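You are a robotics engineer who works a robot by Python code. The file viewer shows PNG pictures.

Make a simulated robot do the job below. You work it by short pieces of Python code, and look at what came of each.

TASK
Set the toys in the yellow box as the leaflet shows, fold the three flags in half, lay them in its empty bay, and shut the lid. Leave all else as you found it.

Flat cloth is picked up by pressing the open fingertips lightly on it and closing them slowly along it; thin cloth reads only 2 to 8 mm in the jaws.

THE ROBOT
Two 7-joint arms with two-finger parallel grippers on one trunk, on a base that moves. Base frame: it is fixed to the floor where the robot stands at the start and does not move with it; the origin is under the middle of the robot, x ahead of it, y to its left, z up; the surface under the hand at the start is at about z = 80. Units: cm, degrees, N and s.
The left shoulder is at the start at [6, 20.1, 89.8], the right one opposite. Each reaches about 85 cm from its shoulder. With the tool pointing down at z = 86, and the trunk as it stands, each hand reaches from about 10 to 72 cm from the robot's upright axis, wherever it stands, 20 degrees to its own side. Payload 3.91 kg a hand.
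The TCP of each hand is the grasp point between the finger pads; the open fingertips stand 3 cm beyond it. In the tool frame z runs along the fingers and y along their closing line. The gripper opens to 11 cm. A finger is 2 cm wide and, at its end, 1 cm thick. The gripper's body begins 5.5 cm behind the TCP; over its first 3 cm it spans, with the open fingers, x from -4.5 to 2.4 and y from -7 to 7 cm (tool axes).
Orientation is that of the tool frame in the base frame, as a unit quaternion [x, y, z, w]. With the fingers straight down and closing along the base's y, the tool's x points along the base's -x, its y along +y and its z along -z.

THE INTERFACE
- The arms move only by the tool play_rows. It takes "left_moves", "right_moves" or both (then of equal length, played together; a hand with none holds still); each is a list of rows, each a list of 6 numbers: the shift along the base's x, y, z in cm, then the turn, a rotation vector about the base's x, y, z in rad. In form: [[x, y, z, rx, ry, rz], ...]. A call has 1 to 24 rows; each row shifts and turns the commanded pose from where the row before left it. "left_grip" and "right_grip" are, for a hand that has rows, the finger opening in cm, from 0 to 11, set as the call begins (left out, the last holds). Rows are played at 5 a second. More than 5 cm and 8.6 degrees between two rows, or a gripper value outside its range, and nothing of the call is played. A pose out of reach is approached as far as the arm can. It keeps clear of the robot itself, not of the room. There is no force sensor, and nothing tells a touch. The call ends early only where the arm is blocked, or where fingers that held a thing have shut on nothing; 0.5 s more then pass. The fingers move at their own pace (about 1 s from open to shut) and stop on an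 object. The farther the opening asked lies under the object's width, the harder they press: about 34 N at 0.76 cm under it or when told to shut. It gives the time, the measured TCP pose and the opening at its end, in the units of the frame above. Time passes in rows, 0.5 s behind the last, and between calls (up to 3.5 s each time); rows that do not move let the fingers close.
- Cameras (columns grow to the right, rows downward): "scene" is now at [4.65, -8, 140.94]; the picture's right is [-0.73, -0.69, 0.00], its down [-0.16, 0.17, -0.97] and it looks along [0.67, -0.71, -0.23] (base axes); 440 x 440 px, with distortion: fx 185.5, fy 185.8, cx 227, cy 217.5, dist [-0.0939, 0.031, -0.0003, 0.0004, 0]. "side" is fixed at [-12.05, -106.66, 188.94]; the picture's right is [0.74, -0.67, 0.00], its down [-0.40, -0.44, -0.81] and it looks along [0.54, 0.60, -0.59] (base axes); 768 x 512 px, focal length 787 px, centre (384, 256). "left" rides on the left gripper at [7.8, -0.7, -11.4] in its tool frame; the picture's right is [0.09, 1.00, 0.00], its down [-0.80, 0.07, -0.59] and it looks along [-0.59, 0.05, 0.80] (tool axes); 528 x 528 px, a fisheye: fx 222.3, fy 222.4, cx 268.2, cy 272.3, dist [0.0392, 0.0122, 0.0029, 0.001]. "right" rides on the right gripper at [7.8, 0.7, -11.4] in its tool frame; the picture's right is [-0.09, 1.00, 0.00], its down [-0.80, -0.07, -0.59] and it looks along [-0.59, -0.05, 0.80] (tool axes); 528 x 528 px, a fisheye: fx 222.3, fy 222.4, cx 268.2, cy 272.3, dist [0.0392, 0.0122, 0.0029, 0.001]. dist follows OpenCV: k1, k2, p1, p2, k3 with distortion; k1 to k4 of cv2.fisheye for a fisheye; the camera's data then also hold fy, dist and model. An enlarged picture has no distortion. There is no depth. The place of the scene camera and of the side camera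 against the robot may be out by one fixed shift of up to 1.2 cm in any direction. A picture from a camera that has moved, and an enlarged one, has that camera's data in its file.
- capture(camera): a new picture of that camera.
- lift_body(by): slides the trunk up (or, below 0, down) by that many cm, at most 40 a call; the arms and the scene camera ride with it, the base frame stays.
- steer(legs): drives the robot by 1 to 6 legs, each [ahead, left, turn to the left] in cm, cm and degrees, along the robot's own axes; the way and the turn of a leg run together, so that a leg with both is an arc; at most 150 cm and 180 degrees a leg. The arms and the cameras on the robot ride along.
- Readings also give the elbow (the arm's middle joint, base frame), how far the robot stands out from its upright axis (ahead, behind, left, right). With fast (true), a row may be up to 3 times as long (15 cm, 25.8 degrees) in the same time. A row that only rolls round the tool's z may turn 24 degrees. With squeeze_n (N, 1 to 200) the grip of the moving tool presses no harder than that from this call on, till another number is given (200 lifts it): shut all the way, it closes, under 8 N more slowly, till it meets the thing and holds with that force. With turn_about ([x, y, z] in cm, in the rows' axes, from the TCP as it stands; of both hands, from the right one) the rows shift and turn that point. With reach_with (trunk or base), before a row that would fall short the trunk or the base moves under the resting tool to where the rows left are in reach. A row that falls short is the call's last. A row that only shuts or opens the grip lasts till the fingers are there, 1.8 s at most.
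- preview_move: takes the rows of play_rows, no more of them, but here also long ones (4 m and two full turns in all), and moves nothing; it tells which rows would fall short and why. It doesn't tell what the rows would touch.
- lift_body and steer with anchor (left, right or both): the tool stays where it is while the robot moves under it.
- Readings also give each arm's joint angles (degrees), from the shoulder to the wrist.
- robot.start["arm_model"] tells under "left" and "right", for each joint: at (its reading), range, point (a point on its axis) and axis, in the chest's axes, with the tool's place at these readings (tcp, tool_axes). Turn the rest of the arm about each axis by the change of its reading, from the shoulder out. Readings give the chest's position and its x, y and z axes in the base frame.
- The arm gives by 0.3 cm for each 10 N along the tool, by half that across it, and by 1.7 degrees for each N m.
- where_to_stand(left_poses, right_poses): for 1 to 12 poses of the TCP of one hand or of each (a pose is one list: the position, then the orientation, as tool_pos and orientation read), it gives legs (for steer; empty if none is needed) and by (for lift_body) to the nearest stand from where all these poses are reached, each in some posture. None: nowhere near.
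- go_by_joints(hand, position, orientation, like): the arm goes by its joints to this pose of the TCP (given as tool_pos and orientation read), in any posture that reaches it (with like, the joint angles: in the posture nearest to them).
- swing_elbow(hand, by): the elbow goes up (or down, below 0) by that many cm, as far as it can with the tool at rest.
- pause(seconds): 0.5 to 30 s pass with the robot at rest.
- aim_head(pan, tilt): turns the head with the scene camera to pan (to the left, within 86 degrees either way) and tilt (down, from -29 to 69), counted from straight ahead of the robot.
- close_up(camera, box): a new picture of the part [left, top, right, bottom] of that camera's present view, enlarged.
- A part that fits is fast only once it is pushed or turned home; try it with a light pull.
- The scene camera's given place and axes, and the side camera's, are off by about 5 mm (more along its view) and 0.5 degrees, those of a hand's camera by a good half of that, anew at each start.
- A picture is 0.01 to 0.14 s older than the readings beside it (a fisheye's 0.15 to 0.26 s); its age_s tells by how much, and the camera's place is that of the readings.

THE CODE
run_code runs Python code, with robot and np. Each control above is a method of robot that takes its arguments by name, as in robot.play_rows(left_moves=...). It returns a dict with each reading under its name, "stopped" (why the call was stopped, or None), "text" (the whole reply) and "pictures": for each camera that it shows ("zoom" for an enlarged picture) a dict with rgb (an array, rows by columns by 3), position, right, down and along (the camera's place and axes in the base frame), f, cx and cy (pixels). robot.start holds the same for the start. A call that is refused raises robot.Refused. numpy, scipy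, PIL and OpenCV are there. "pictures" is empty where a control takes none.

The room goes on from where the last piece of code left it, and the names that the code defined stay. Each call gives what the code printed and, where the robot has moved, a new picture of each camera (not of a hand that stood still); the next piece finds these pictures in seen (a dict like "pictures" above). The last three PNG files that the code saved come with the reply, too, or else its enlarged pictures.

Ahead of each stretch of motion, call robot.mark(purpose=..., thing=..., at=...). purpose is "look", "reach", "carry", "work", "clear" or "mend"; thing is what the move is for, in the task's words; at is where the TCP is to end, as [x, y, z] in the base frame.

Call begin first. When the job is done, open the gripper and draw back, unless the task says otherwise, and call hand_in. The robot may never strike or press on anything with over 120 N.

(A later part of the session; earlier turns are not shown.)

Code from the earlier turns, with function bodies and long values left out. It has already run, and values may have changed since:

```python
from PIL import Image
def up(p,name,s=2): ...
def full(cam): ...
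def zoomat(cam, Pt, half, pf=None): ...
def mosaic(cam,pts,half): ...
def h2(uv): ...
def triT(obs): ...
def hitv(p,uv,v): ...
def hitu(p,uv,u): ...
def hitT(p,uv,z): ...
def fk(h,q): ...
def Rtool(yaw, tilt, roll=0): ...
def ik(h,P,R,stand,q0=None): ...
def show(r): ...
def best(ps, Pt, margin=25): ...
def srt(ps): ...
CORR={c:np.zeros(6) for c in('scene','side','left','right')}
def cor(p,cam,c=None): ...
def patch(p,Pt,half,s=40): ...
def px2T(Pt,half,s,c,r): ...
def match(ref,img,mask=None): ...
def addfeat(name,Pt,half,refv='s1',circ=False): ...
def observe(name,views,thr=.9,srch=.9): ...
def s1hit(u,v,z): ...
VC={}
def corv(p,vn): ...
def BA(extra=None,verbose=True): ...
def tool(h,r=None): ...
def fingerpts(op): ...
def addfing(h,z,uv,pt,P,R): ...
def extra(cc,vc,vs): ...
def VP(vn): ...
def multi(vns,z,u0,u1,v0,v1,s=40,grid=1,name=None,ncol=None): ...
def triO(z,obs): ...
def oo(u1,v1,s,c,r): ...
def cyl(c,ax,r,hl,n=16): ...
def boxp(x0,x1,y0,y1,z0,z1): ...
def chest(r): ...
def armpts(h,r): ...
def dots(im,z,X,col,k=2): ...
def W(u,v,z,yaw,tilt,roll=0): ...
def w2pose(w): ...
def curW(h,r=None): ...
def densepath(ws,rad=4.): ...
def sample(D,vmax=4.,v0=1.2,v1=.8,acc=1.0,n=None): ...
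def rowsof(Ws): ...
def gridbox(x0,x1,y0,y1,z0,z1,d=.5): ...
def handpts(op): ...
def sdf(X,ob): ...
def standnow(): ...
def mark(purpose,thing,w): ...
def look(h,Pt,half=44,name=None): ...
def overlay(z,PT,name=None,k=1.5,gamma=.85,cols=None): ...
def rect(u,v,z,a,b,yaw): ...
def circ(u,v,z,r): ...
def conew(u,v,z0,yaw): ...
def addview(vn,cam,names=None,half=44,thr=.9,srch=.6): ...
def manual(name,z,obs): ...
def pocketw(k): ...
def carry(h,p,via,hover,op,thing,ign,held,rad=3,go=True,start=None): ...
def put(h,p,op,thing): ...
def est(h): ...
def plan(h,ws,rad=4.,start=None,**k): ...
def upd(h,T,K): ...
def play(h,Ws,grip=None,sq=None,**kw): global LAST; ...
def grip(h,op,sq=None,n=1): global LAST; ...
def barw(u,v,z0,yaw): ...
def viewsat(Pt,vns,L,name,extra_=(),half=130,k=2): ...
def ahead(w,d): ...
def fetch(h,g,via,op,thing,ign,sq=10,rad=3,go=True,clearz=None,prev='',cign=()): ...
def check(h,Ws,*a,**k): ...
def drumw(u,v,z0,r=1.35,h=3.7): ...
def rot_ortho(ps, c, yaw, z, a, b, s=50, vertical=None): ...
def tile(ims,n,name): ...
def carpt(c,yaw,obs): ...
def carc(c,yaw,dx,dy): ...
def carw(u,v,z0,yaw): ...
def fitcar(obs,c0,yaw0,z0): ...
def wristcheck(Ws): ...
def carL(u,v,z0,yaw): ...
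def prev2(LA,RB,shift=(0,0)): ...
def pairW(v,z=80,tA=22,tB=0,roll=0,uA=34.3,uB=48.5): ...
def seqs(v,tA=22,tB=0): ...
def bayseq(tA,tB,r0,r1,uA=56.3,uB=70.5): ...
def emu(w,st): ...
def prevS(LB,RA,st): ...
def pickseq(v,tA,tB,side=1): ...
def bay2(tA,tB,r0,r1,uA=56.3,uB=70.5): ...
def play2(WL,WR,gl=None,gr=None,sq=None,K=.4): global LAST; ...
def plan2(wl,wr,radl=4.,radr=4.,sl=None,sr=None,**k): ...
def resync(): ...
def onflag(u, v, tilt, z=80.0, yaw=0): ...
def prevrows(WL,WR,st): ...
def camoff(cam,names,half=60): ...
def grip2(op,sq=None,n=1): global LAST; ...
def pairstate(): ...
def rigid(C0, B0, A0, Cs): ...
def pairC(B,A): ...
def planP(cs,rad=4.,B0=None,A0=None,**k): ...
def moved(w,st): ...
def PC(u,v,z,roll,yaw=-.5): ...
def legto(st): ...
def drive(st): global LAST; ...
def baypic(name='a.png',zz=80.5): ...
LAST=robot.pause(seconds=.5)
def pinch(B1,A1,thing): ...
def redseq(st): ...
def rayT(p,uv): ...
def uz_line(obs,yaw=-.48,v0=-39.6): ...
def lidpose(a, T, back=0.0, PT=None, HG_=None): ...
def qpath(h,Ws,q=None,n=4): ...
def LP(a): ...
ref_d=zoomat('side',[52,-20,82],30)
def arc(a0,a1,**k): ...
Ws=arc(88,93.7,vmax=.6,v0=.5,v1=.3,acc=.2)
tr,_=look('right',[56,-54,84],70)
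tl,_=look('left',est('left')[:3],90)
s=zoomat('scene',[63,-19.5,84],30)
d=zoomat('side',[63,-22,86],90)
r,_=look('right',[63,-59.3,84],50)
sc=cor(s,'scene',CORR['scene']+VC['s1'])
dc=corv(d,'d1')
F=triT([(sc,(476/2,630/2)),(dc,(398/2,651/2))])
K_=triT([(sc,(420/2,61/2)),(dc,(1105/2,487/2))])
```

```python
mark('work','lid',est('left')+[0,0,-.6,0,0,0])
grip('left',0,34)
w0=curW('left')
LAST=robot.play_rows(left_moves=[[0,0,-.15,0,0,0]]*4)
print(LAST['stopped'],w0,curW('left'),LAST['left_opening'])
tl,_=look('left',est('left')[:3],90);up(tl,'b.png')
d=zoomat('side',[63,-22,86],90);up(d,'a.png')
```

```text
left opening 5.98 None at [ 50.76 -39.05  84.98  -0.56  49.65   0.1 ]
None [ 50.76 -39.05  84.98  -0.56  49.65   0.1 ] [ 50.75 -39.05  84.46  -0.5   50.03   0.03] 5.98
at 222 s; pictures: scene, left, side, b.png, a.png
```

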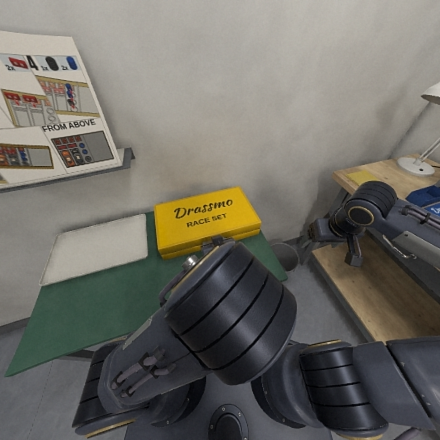

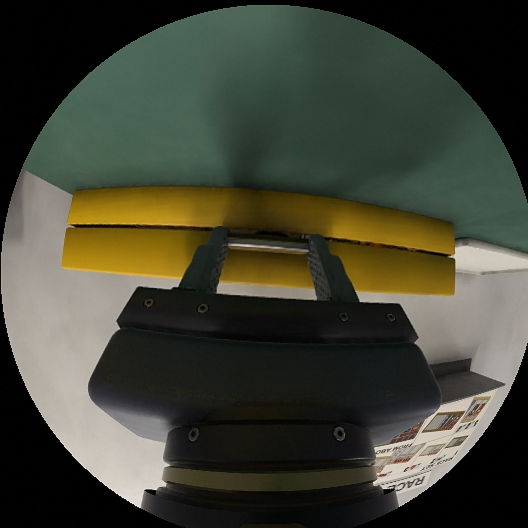

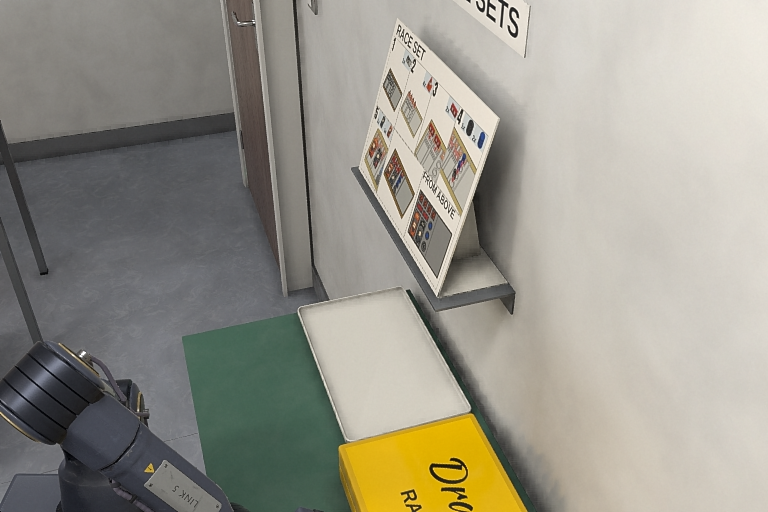

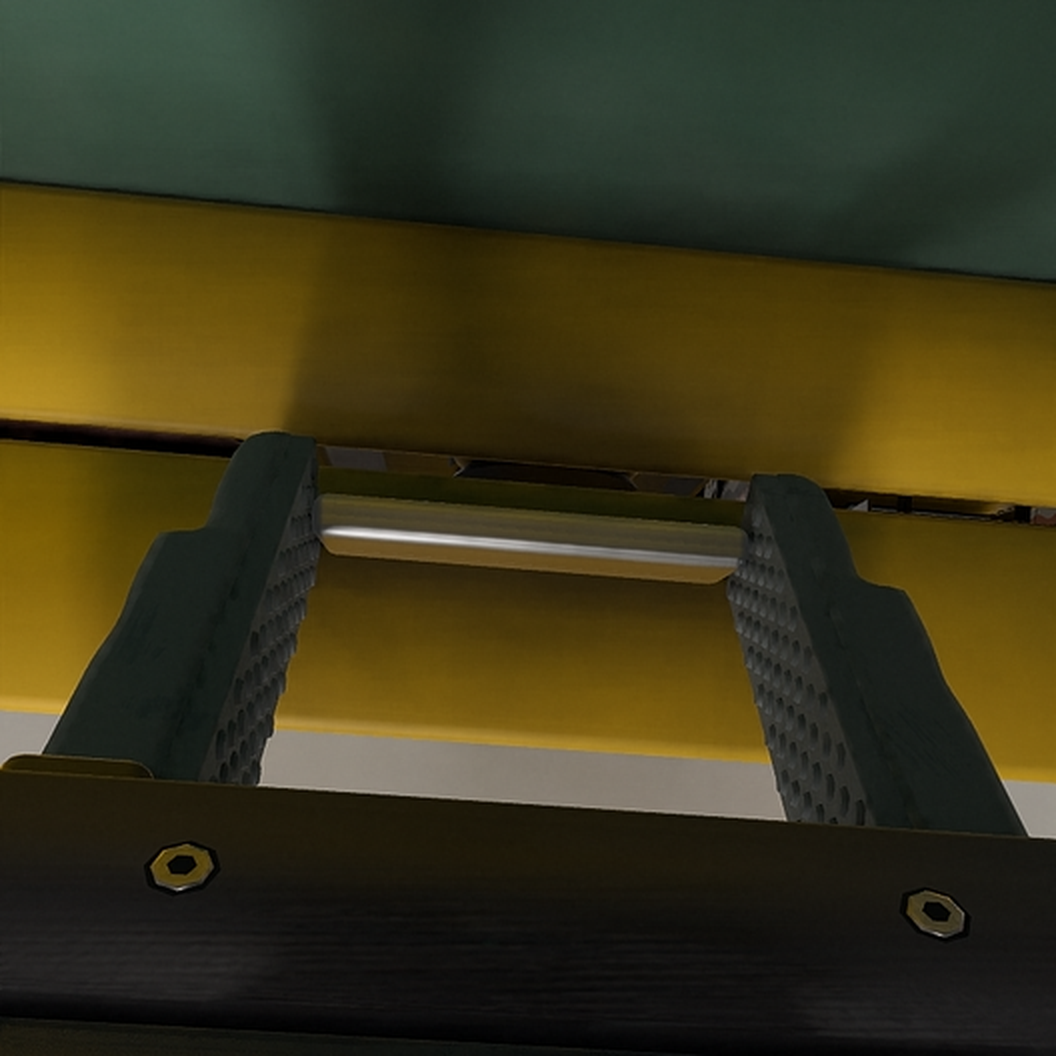

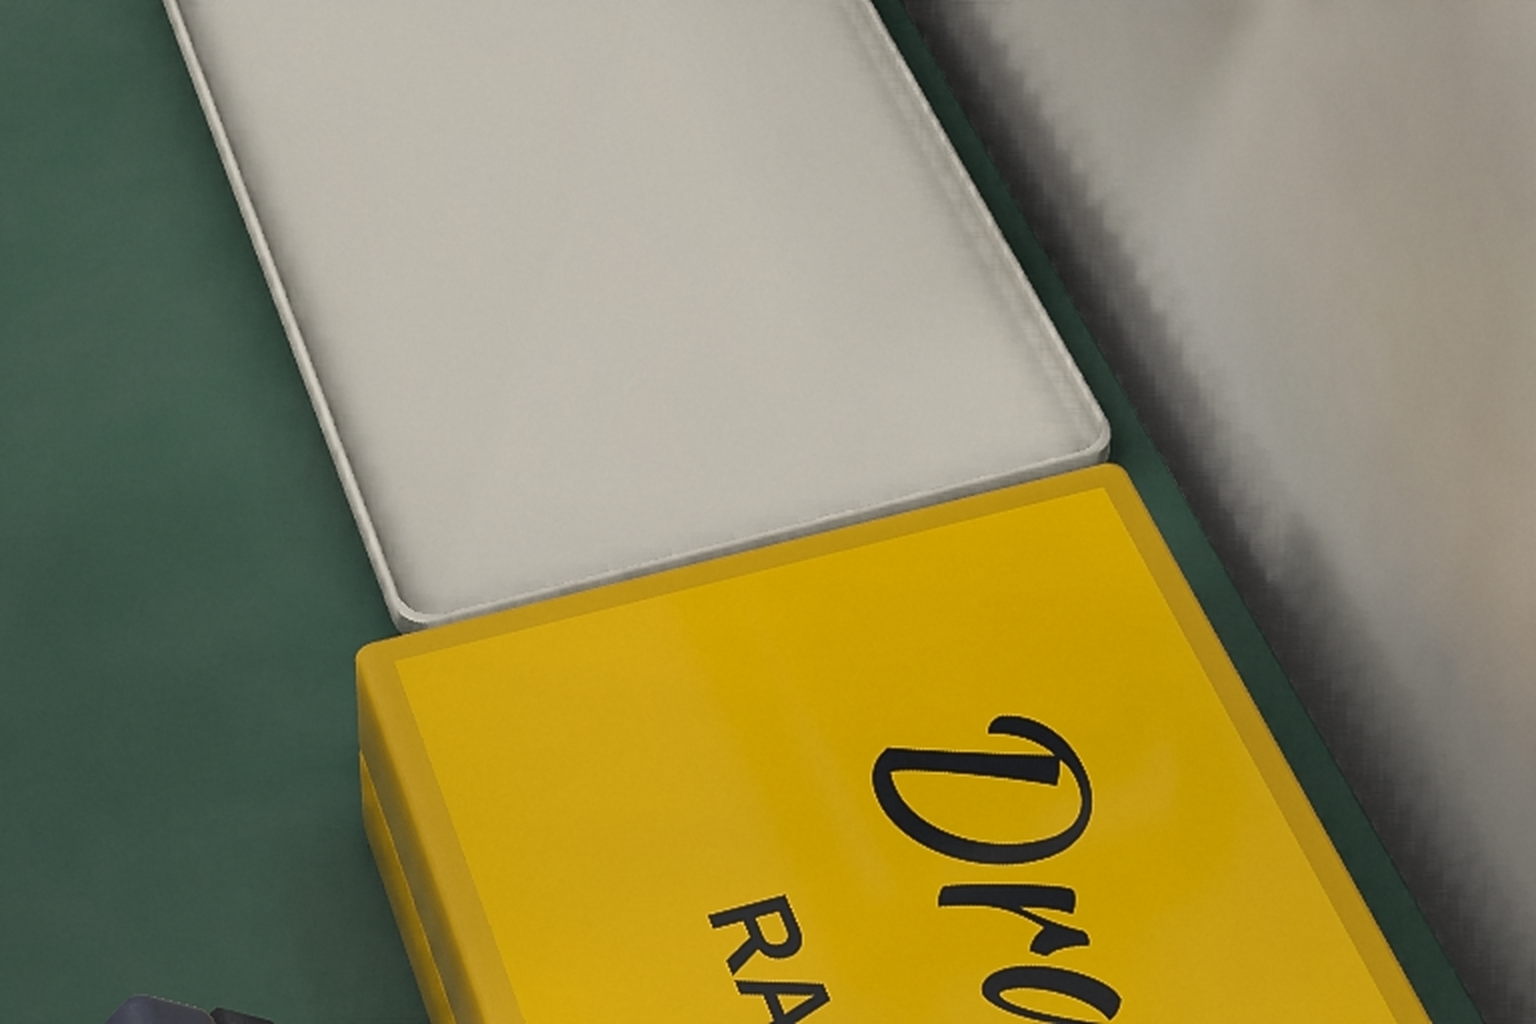

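```python
w0=curW('left')
LAST=robot.play_rows(left_moves=[[0,0,-.125,0,0,0]]*4)
print(LAST['stopped'],w0,curW('left'),LAST['left_opening'])
tl,_=look('left',est('left')[:3],90);up(tl,'b.png')
d=zoomat('side',[63,-22,86],90);up(d,'a.png')
r,_=look('right',[56,-54,84],70);up(r,'c.png')
```

```text
None [ 50.75 -39.05  84.46  -0.5   50.03   0.03] [ 50.74 -39.06  84.19  -0.61  49.87  -0.22] 5.98
at 223 s; pictures: scene, side, b.png, a.png, c.png
```

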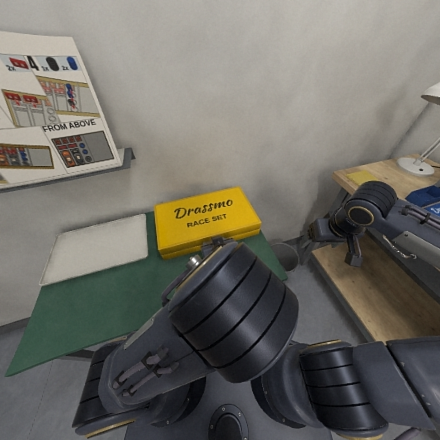

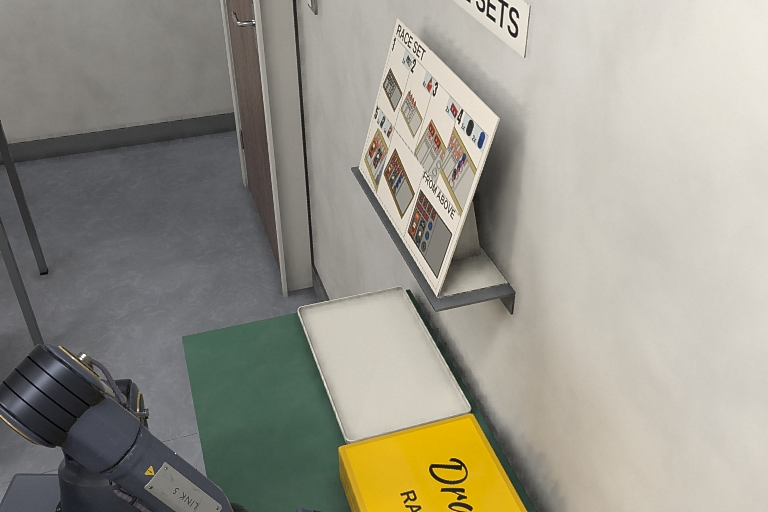

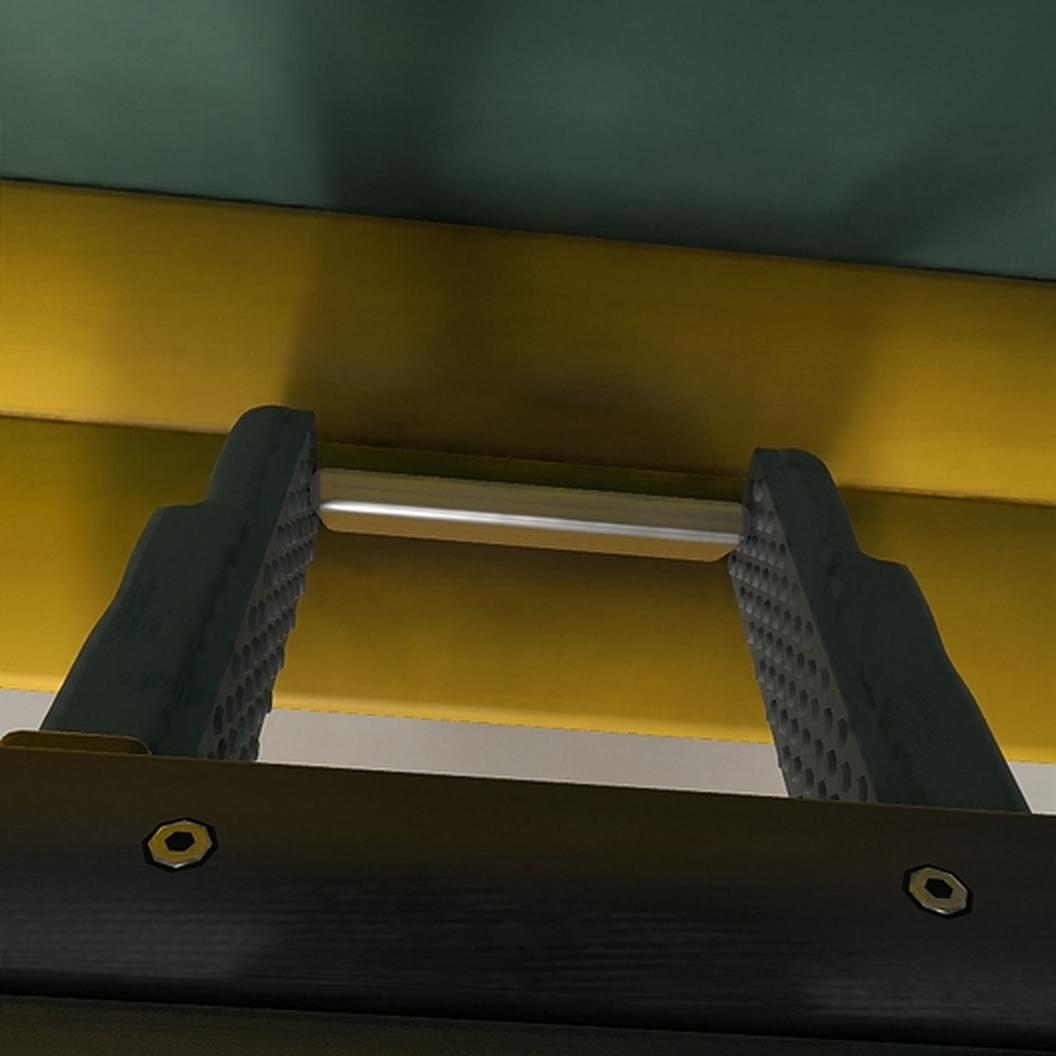

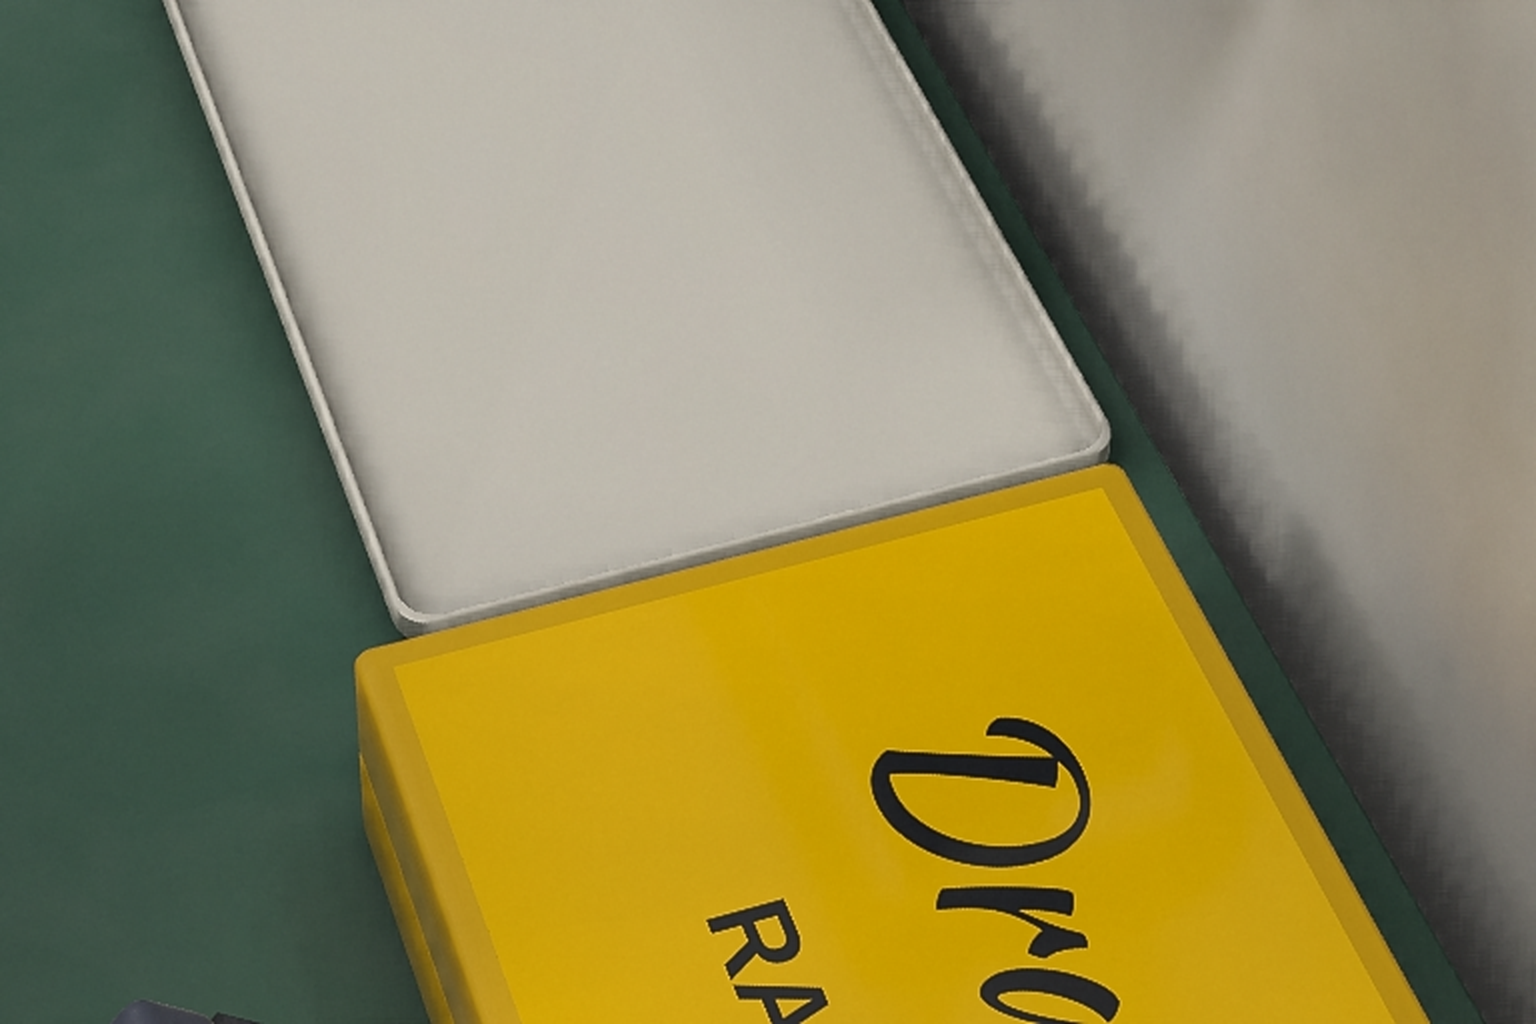

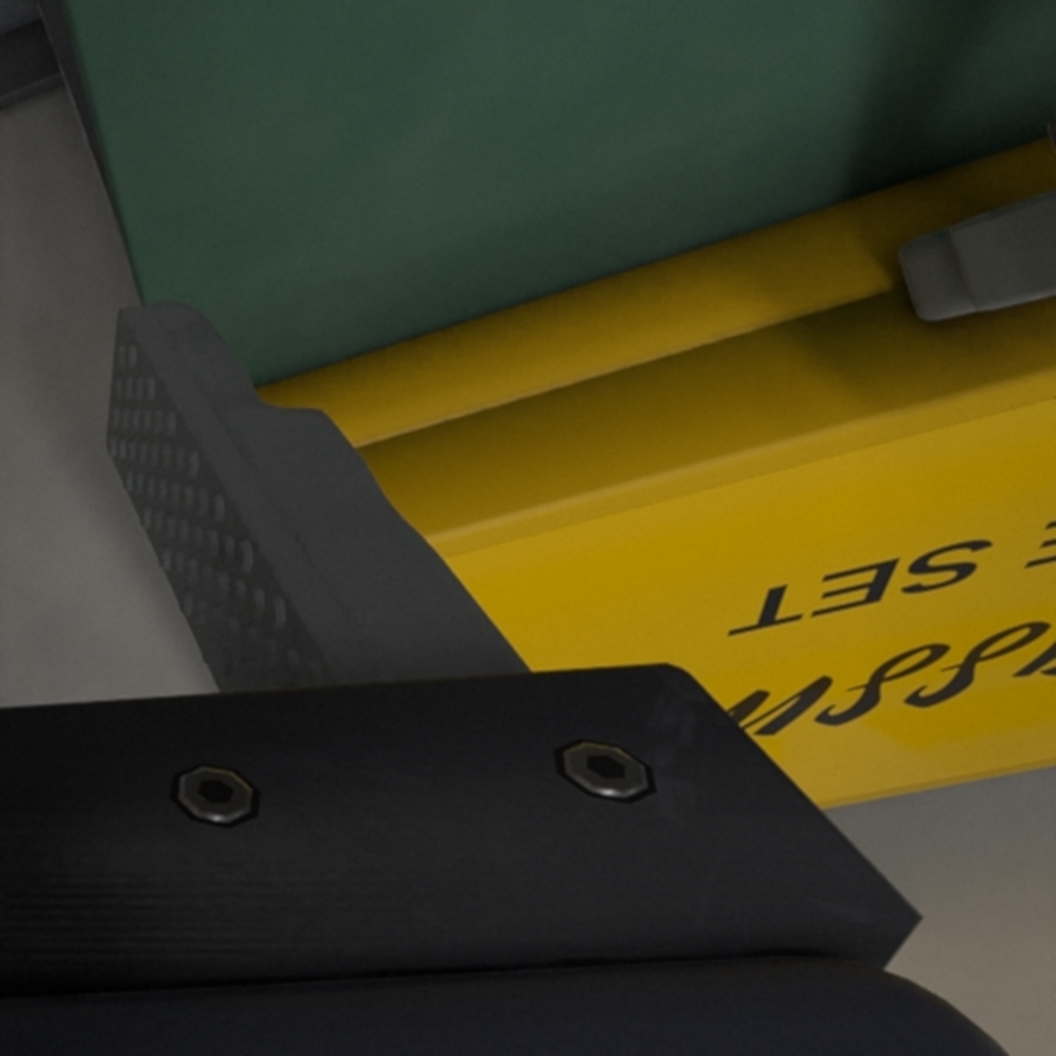

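```python
w0=curW('left')
LAST=robot.play_rows(left_moves=[[0,0,.25,0,0,0]]*2)
w1=curW('left');print(w1-w0)
if w1[2]-w0[2]<.15:
    LAST=robot.play_rows(left_moves=[[0,0,.25,0,0,0]]*2)
    print(curW('left')-w0)
tl,_=look('left',est('left')[:3],90);up(tl,'b.png')
d=zoomat('side',[63,-22,86],90);up(d,'a.png')
r,_=look('right',[56,-54,84],70);up(r,'c.png')
```

```text
[-0.    0.01 -0.01  0.16 -0.41 -0.03]
[-0.06  0.01  0.17  0.1  -1.05 -0.01]
at 225 s; pictures: scene, side, b.png, a.png, c.png
```

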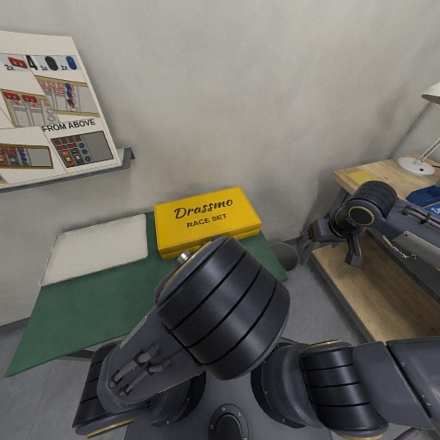

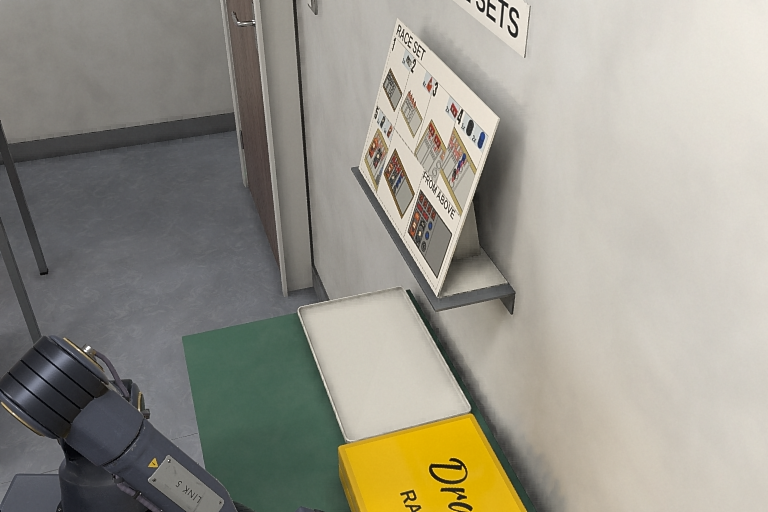

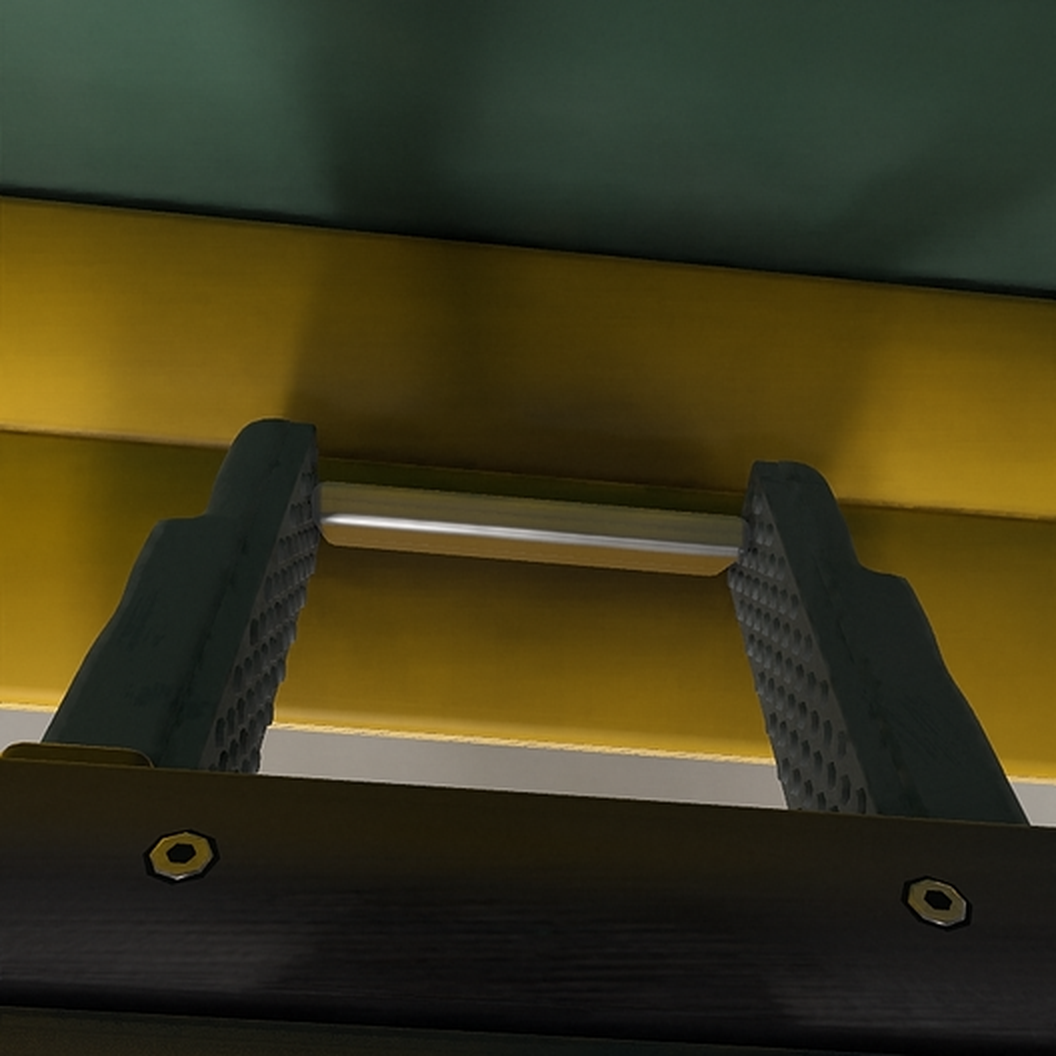

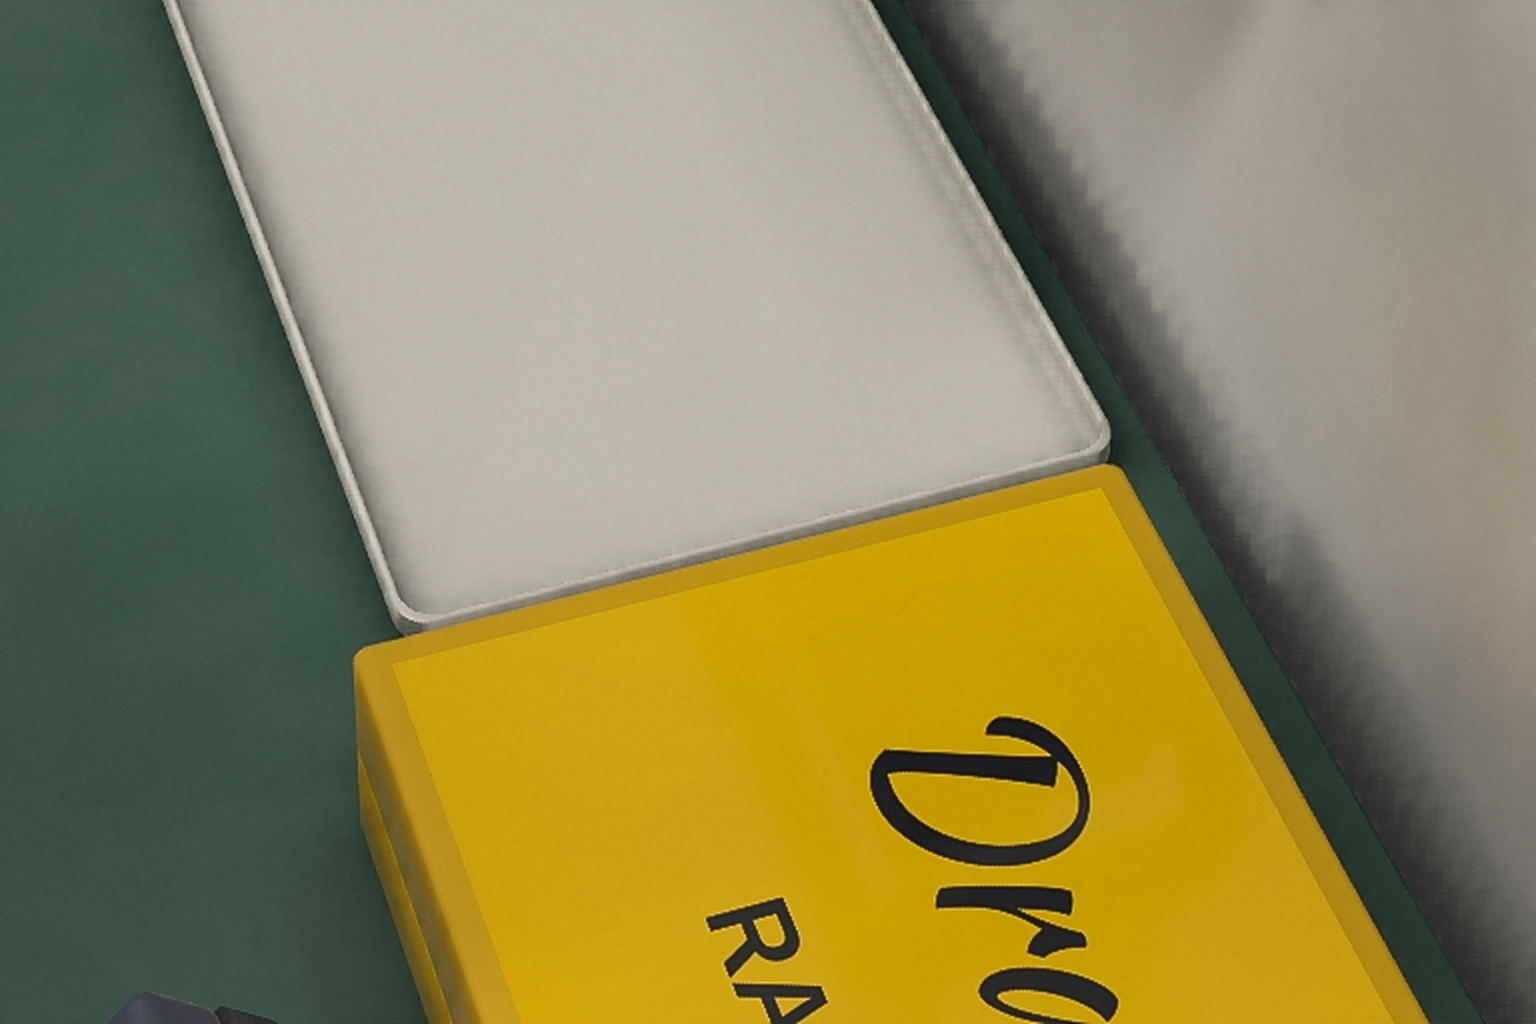

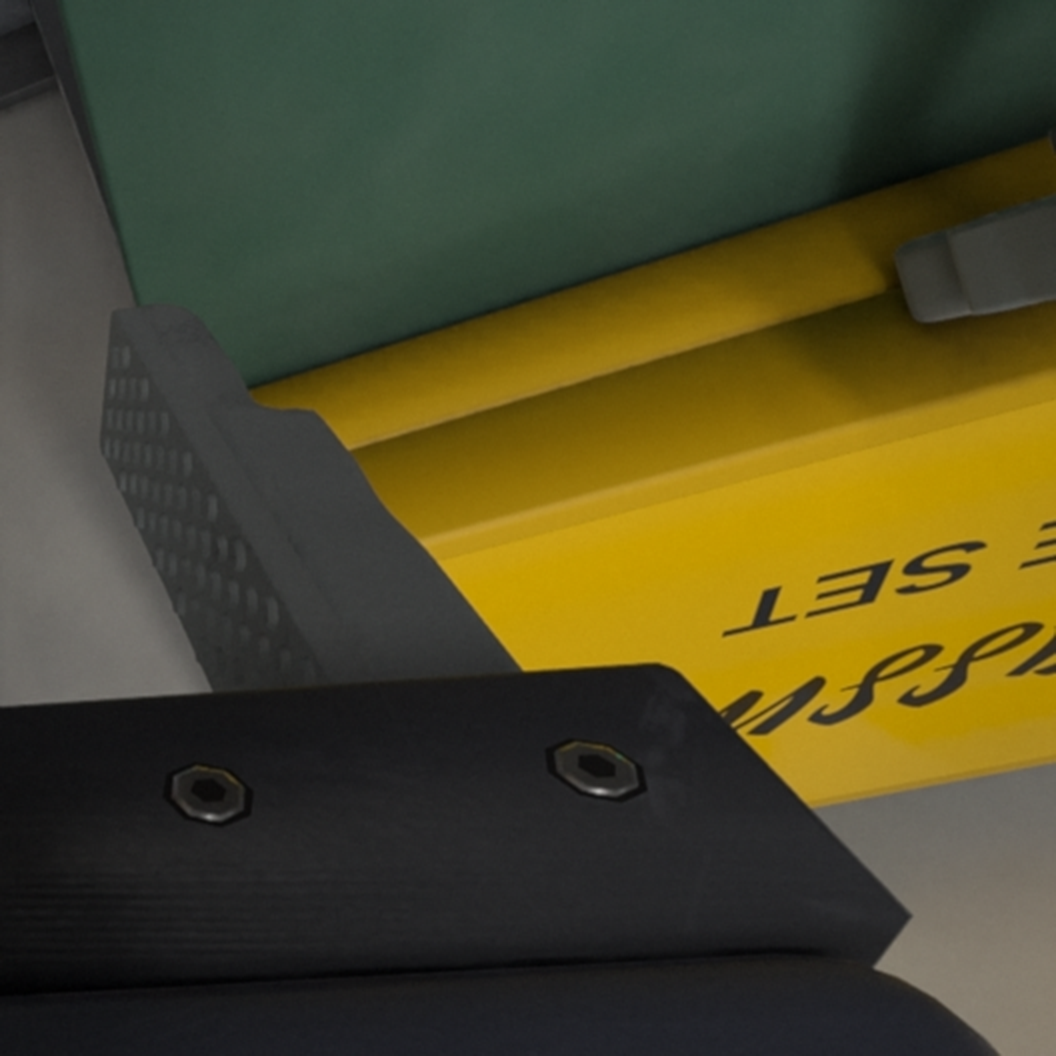

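```python
END=W(40,-20,100,-10,20)
mark('clear','lid',END)
LAST=robot.play_rows(left_moves=[[0,0,-.22,0,0,0]])
grip('left',9.0)
resync()
w=est('left')
Ws=plan('left',[w+[-3.2,0,3.5,0,-4,0],END],rad=3,vmax=3.2,v0=.7,v1=.8)
t=robot.preview_move(left_moves=rowsof(Ws))['text'];print(len(Ws),t)
if t.startswith('every row'): play('left',Ws)
s=zoomat('scene',[63,-39.5,84],48);up(s,'a.png')
l,_=look('left',[51,-39.5,84],110);up(l,'b.png')
r,_=look('right',[52,-45,84],80);up(r,'c.png')
```

```text
left opening 8.99 None at [ 50.67 -38.98  84.39  -0.45  48.91  -0.1 ]
left [ 50.67 -38.98  84.39  -0.45  48.91  -0.1 ]
right [ 30.94 -66.15  97.   -20.14  14.81   0.09]
stand [  4.67 -28.65 -19.59  98.85]
12 every row is in reach
left at [ 40.08 -20.06  99.84 -10.07  20.37   0.22] err [ 0.08 -0.06 -0.16 -0.07  0.37  0.22] open 8.99 q [-75.1, -22.3, -33.3, 128.5, -44.3, 76.5, 63.1] elbow [ 21.44  10.65 124.  ] t 229.6
at 230 s; pictures: scene, left, side, a.png, b.png, c.png
```

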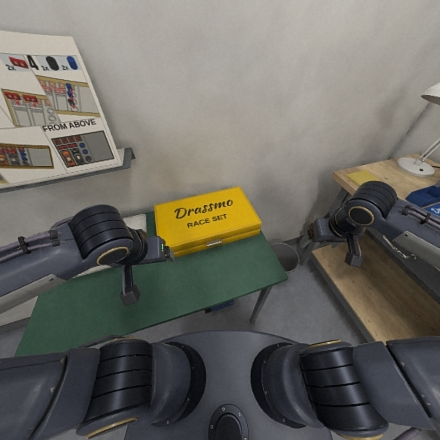

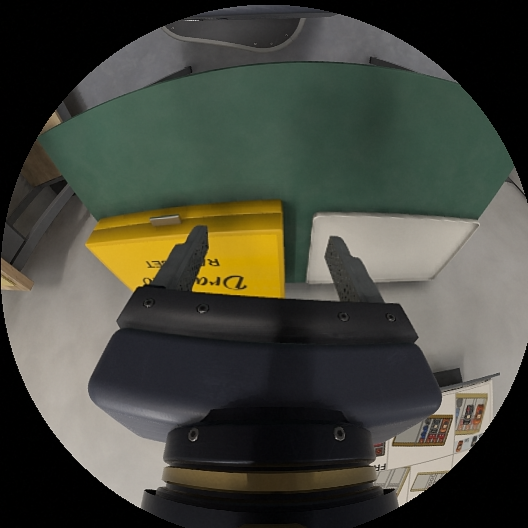

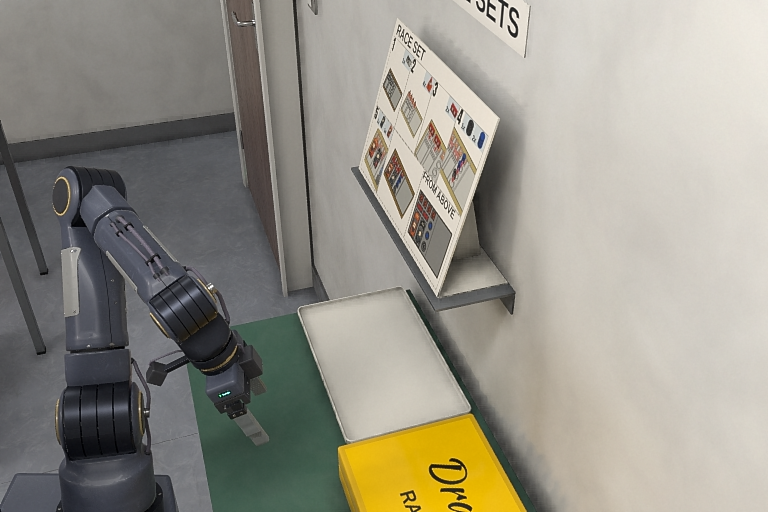

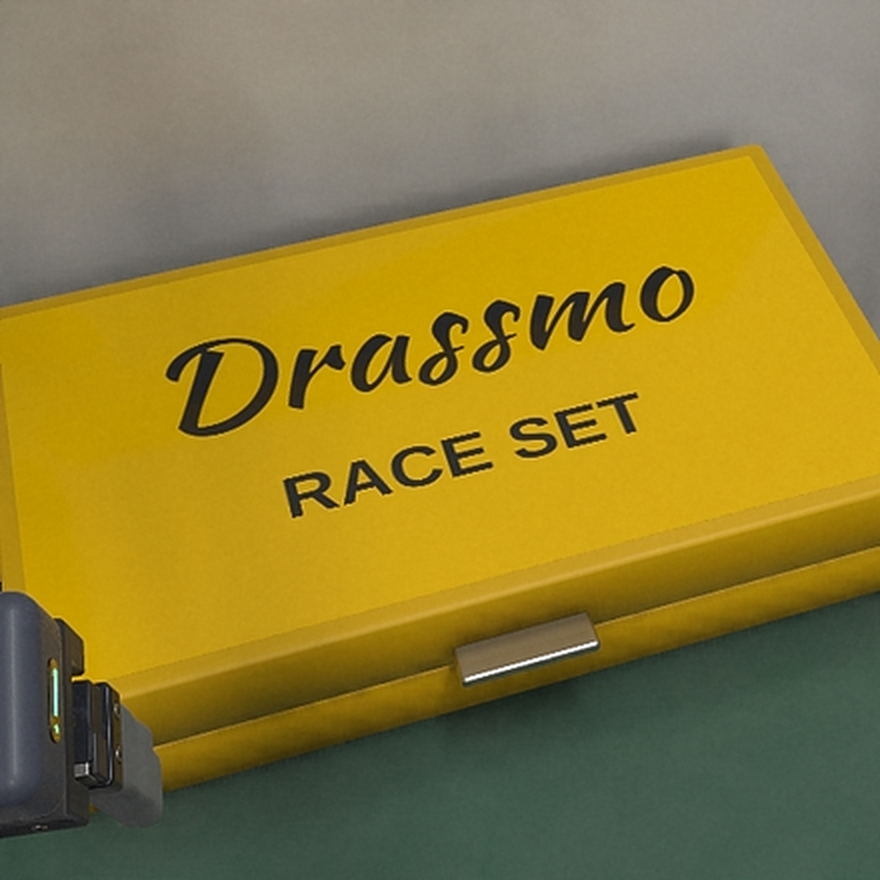

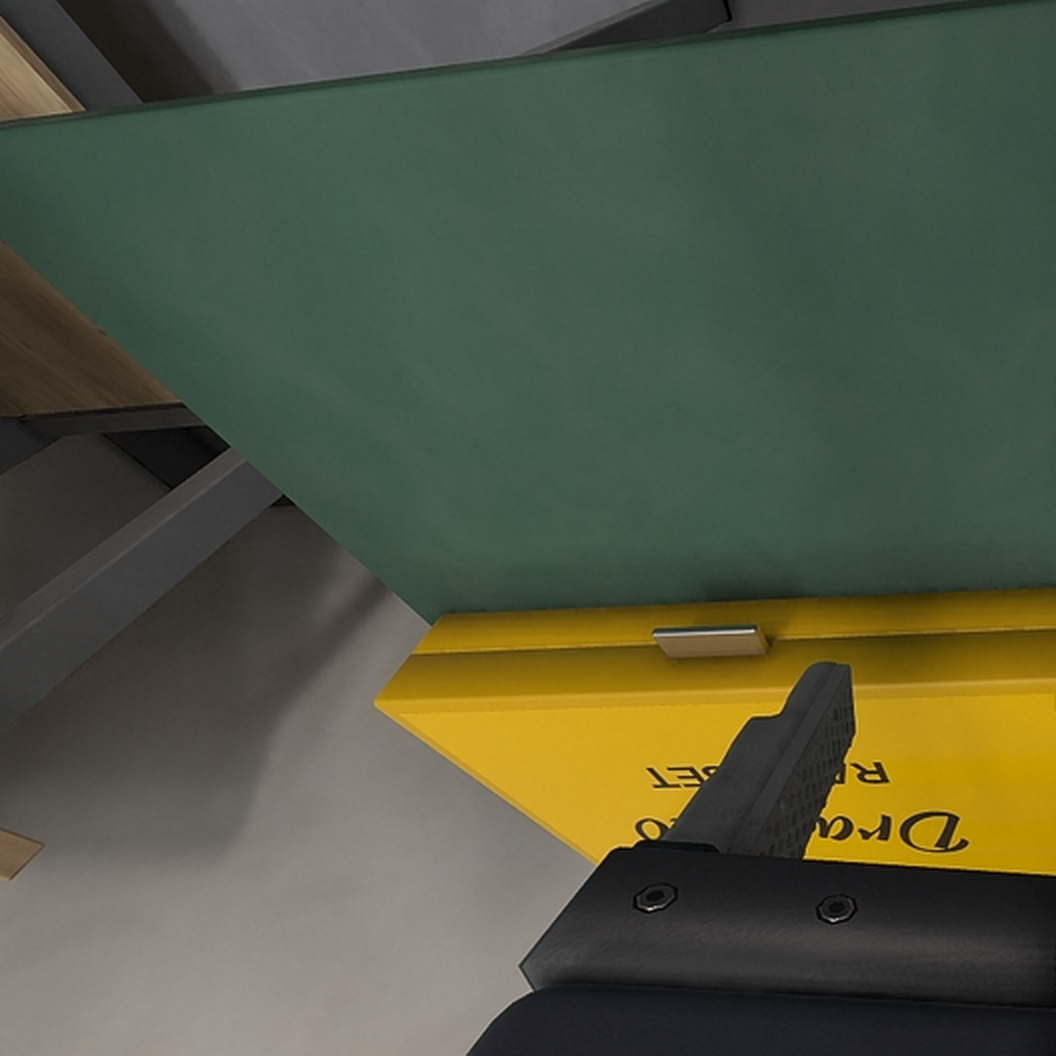

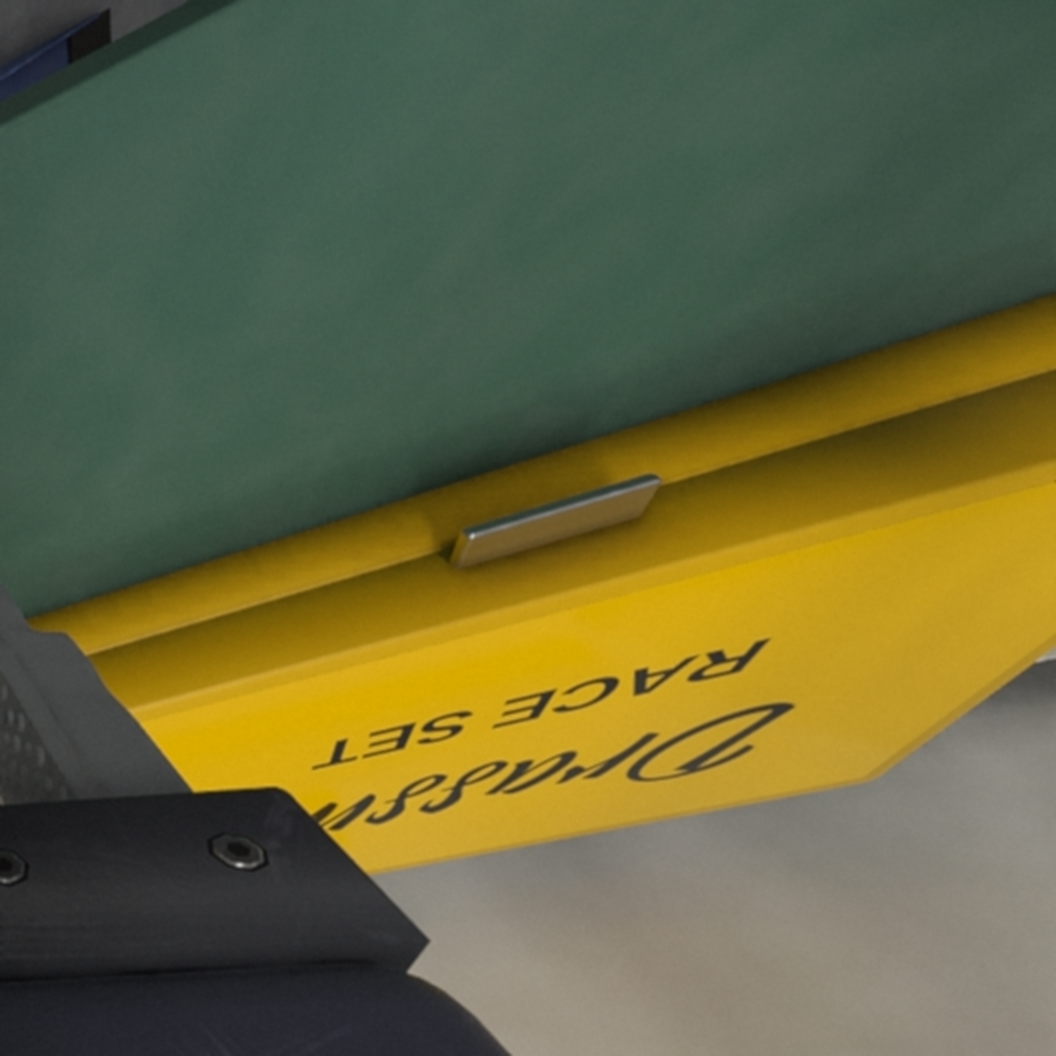

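Request:
hand_in()

```text
Handed in.
```

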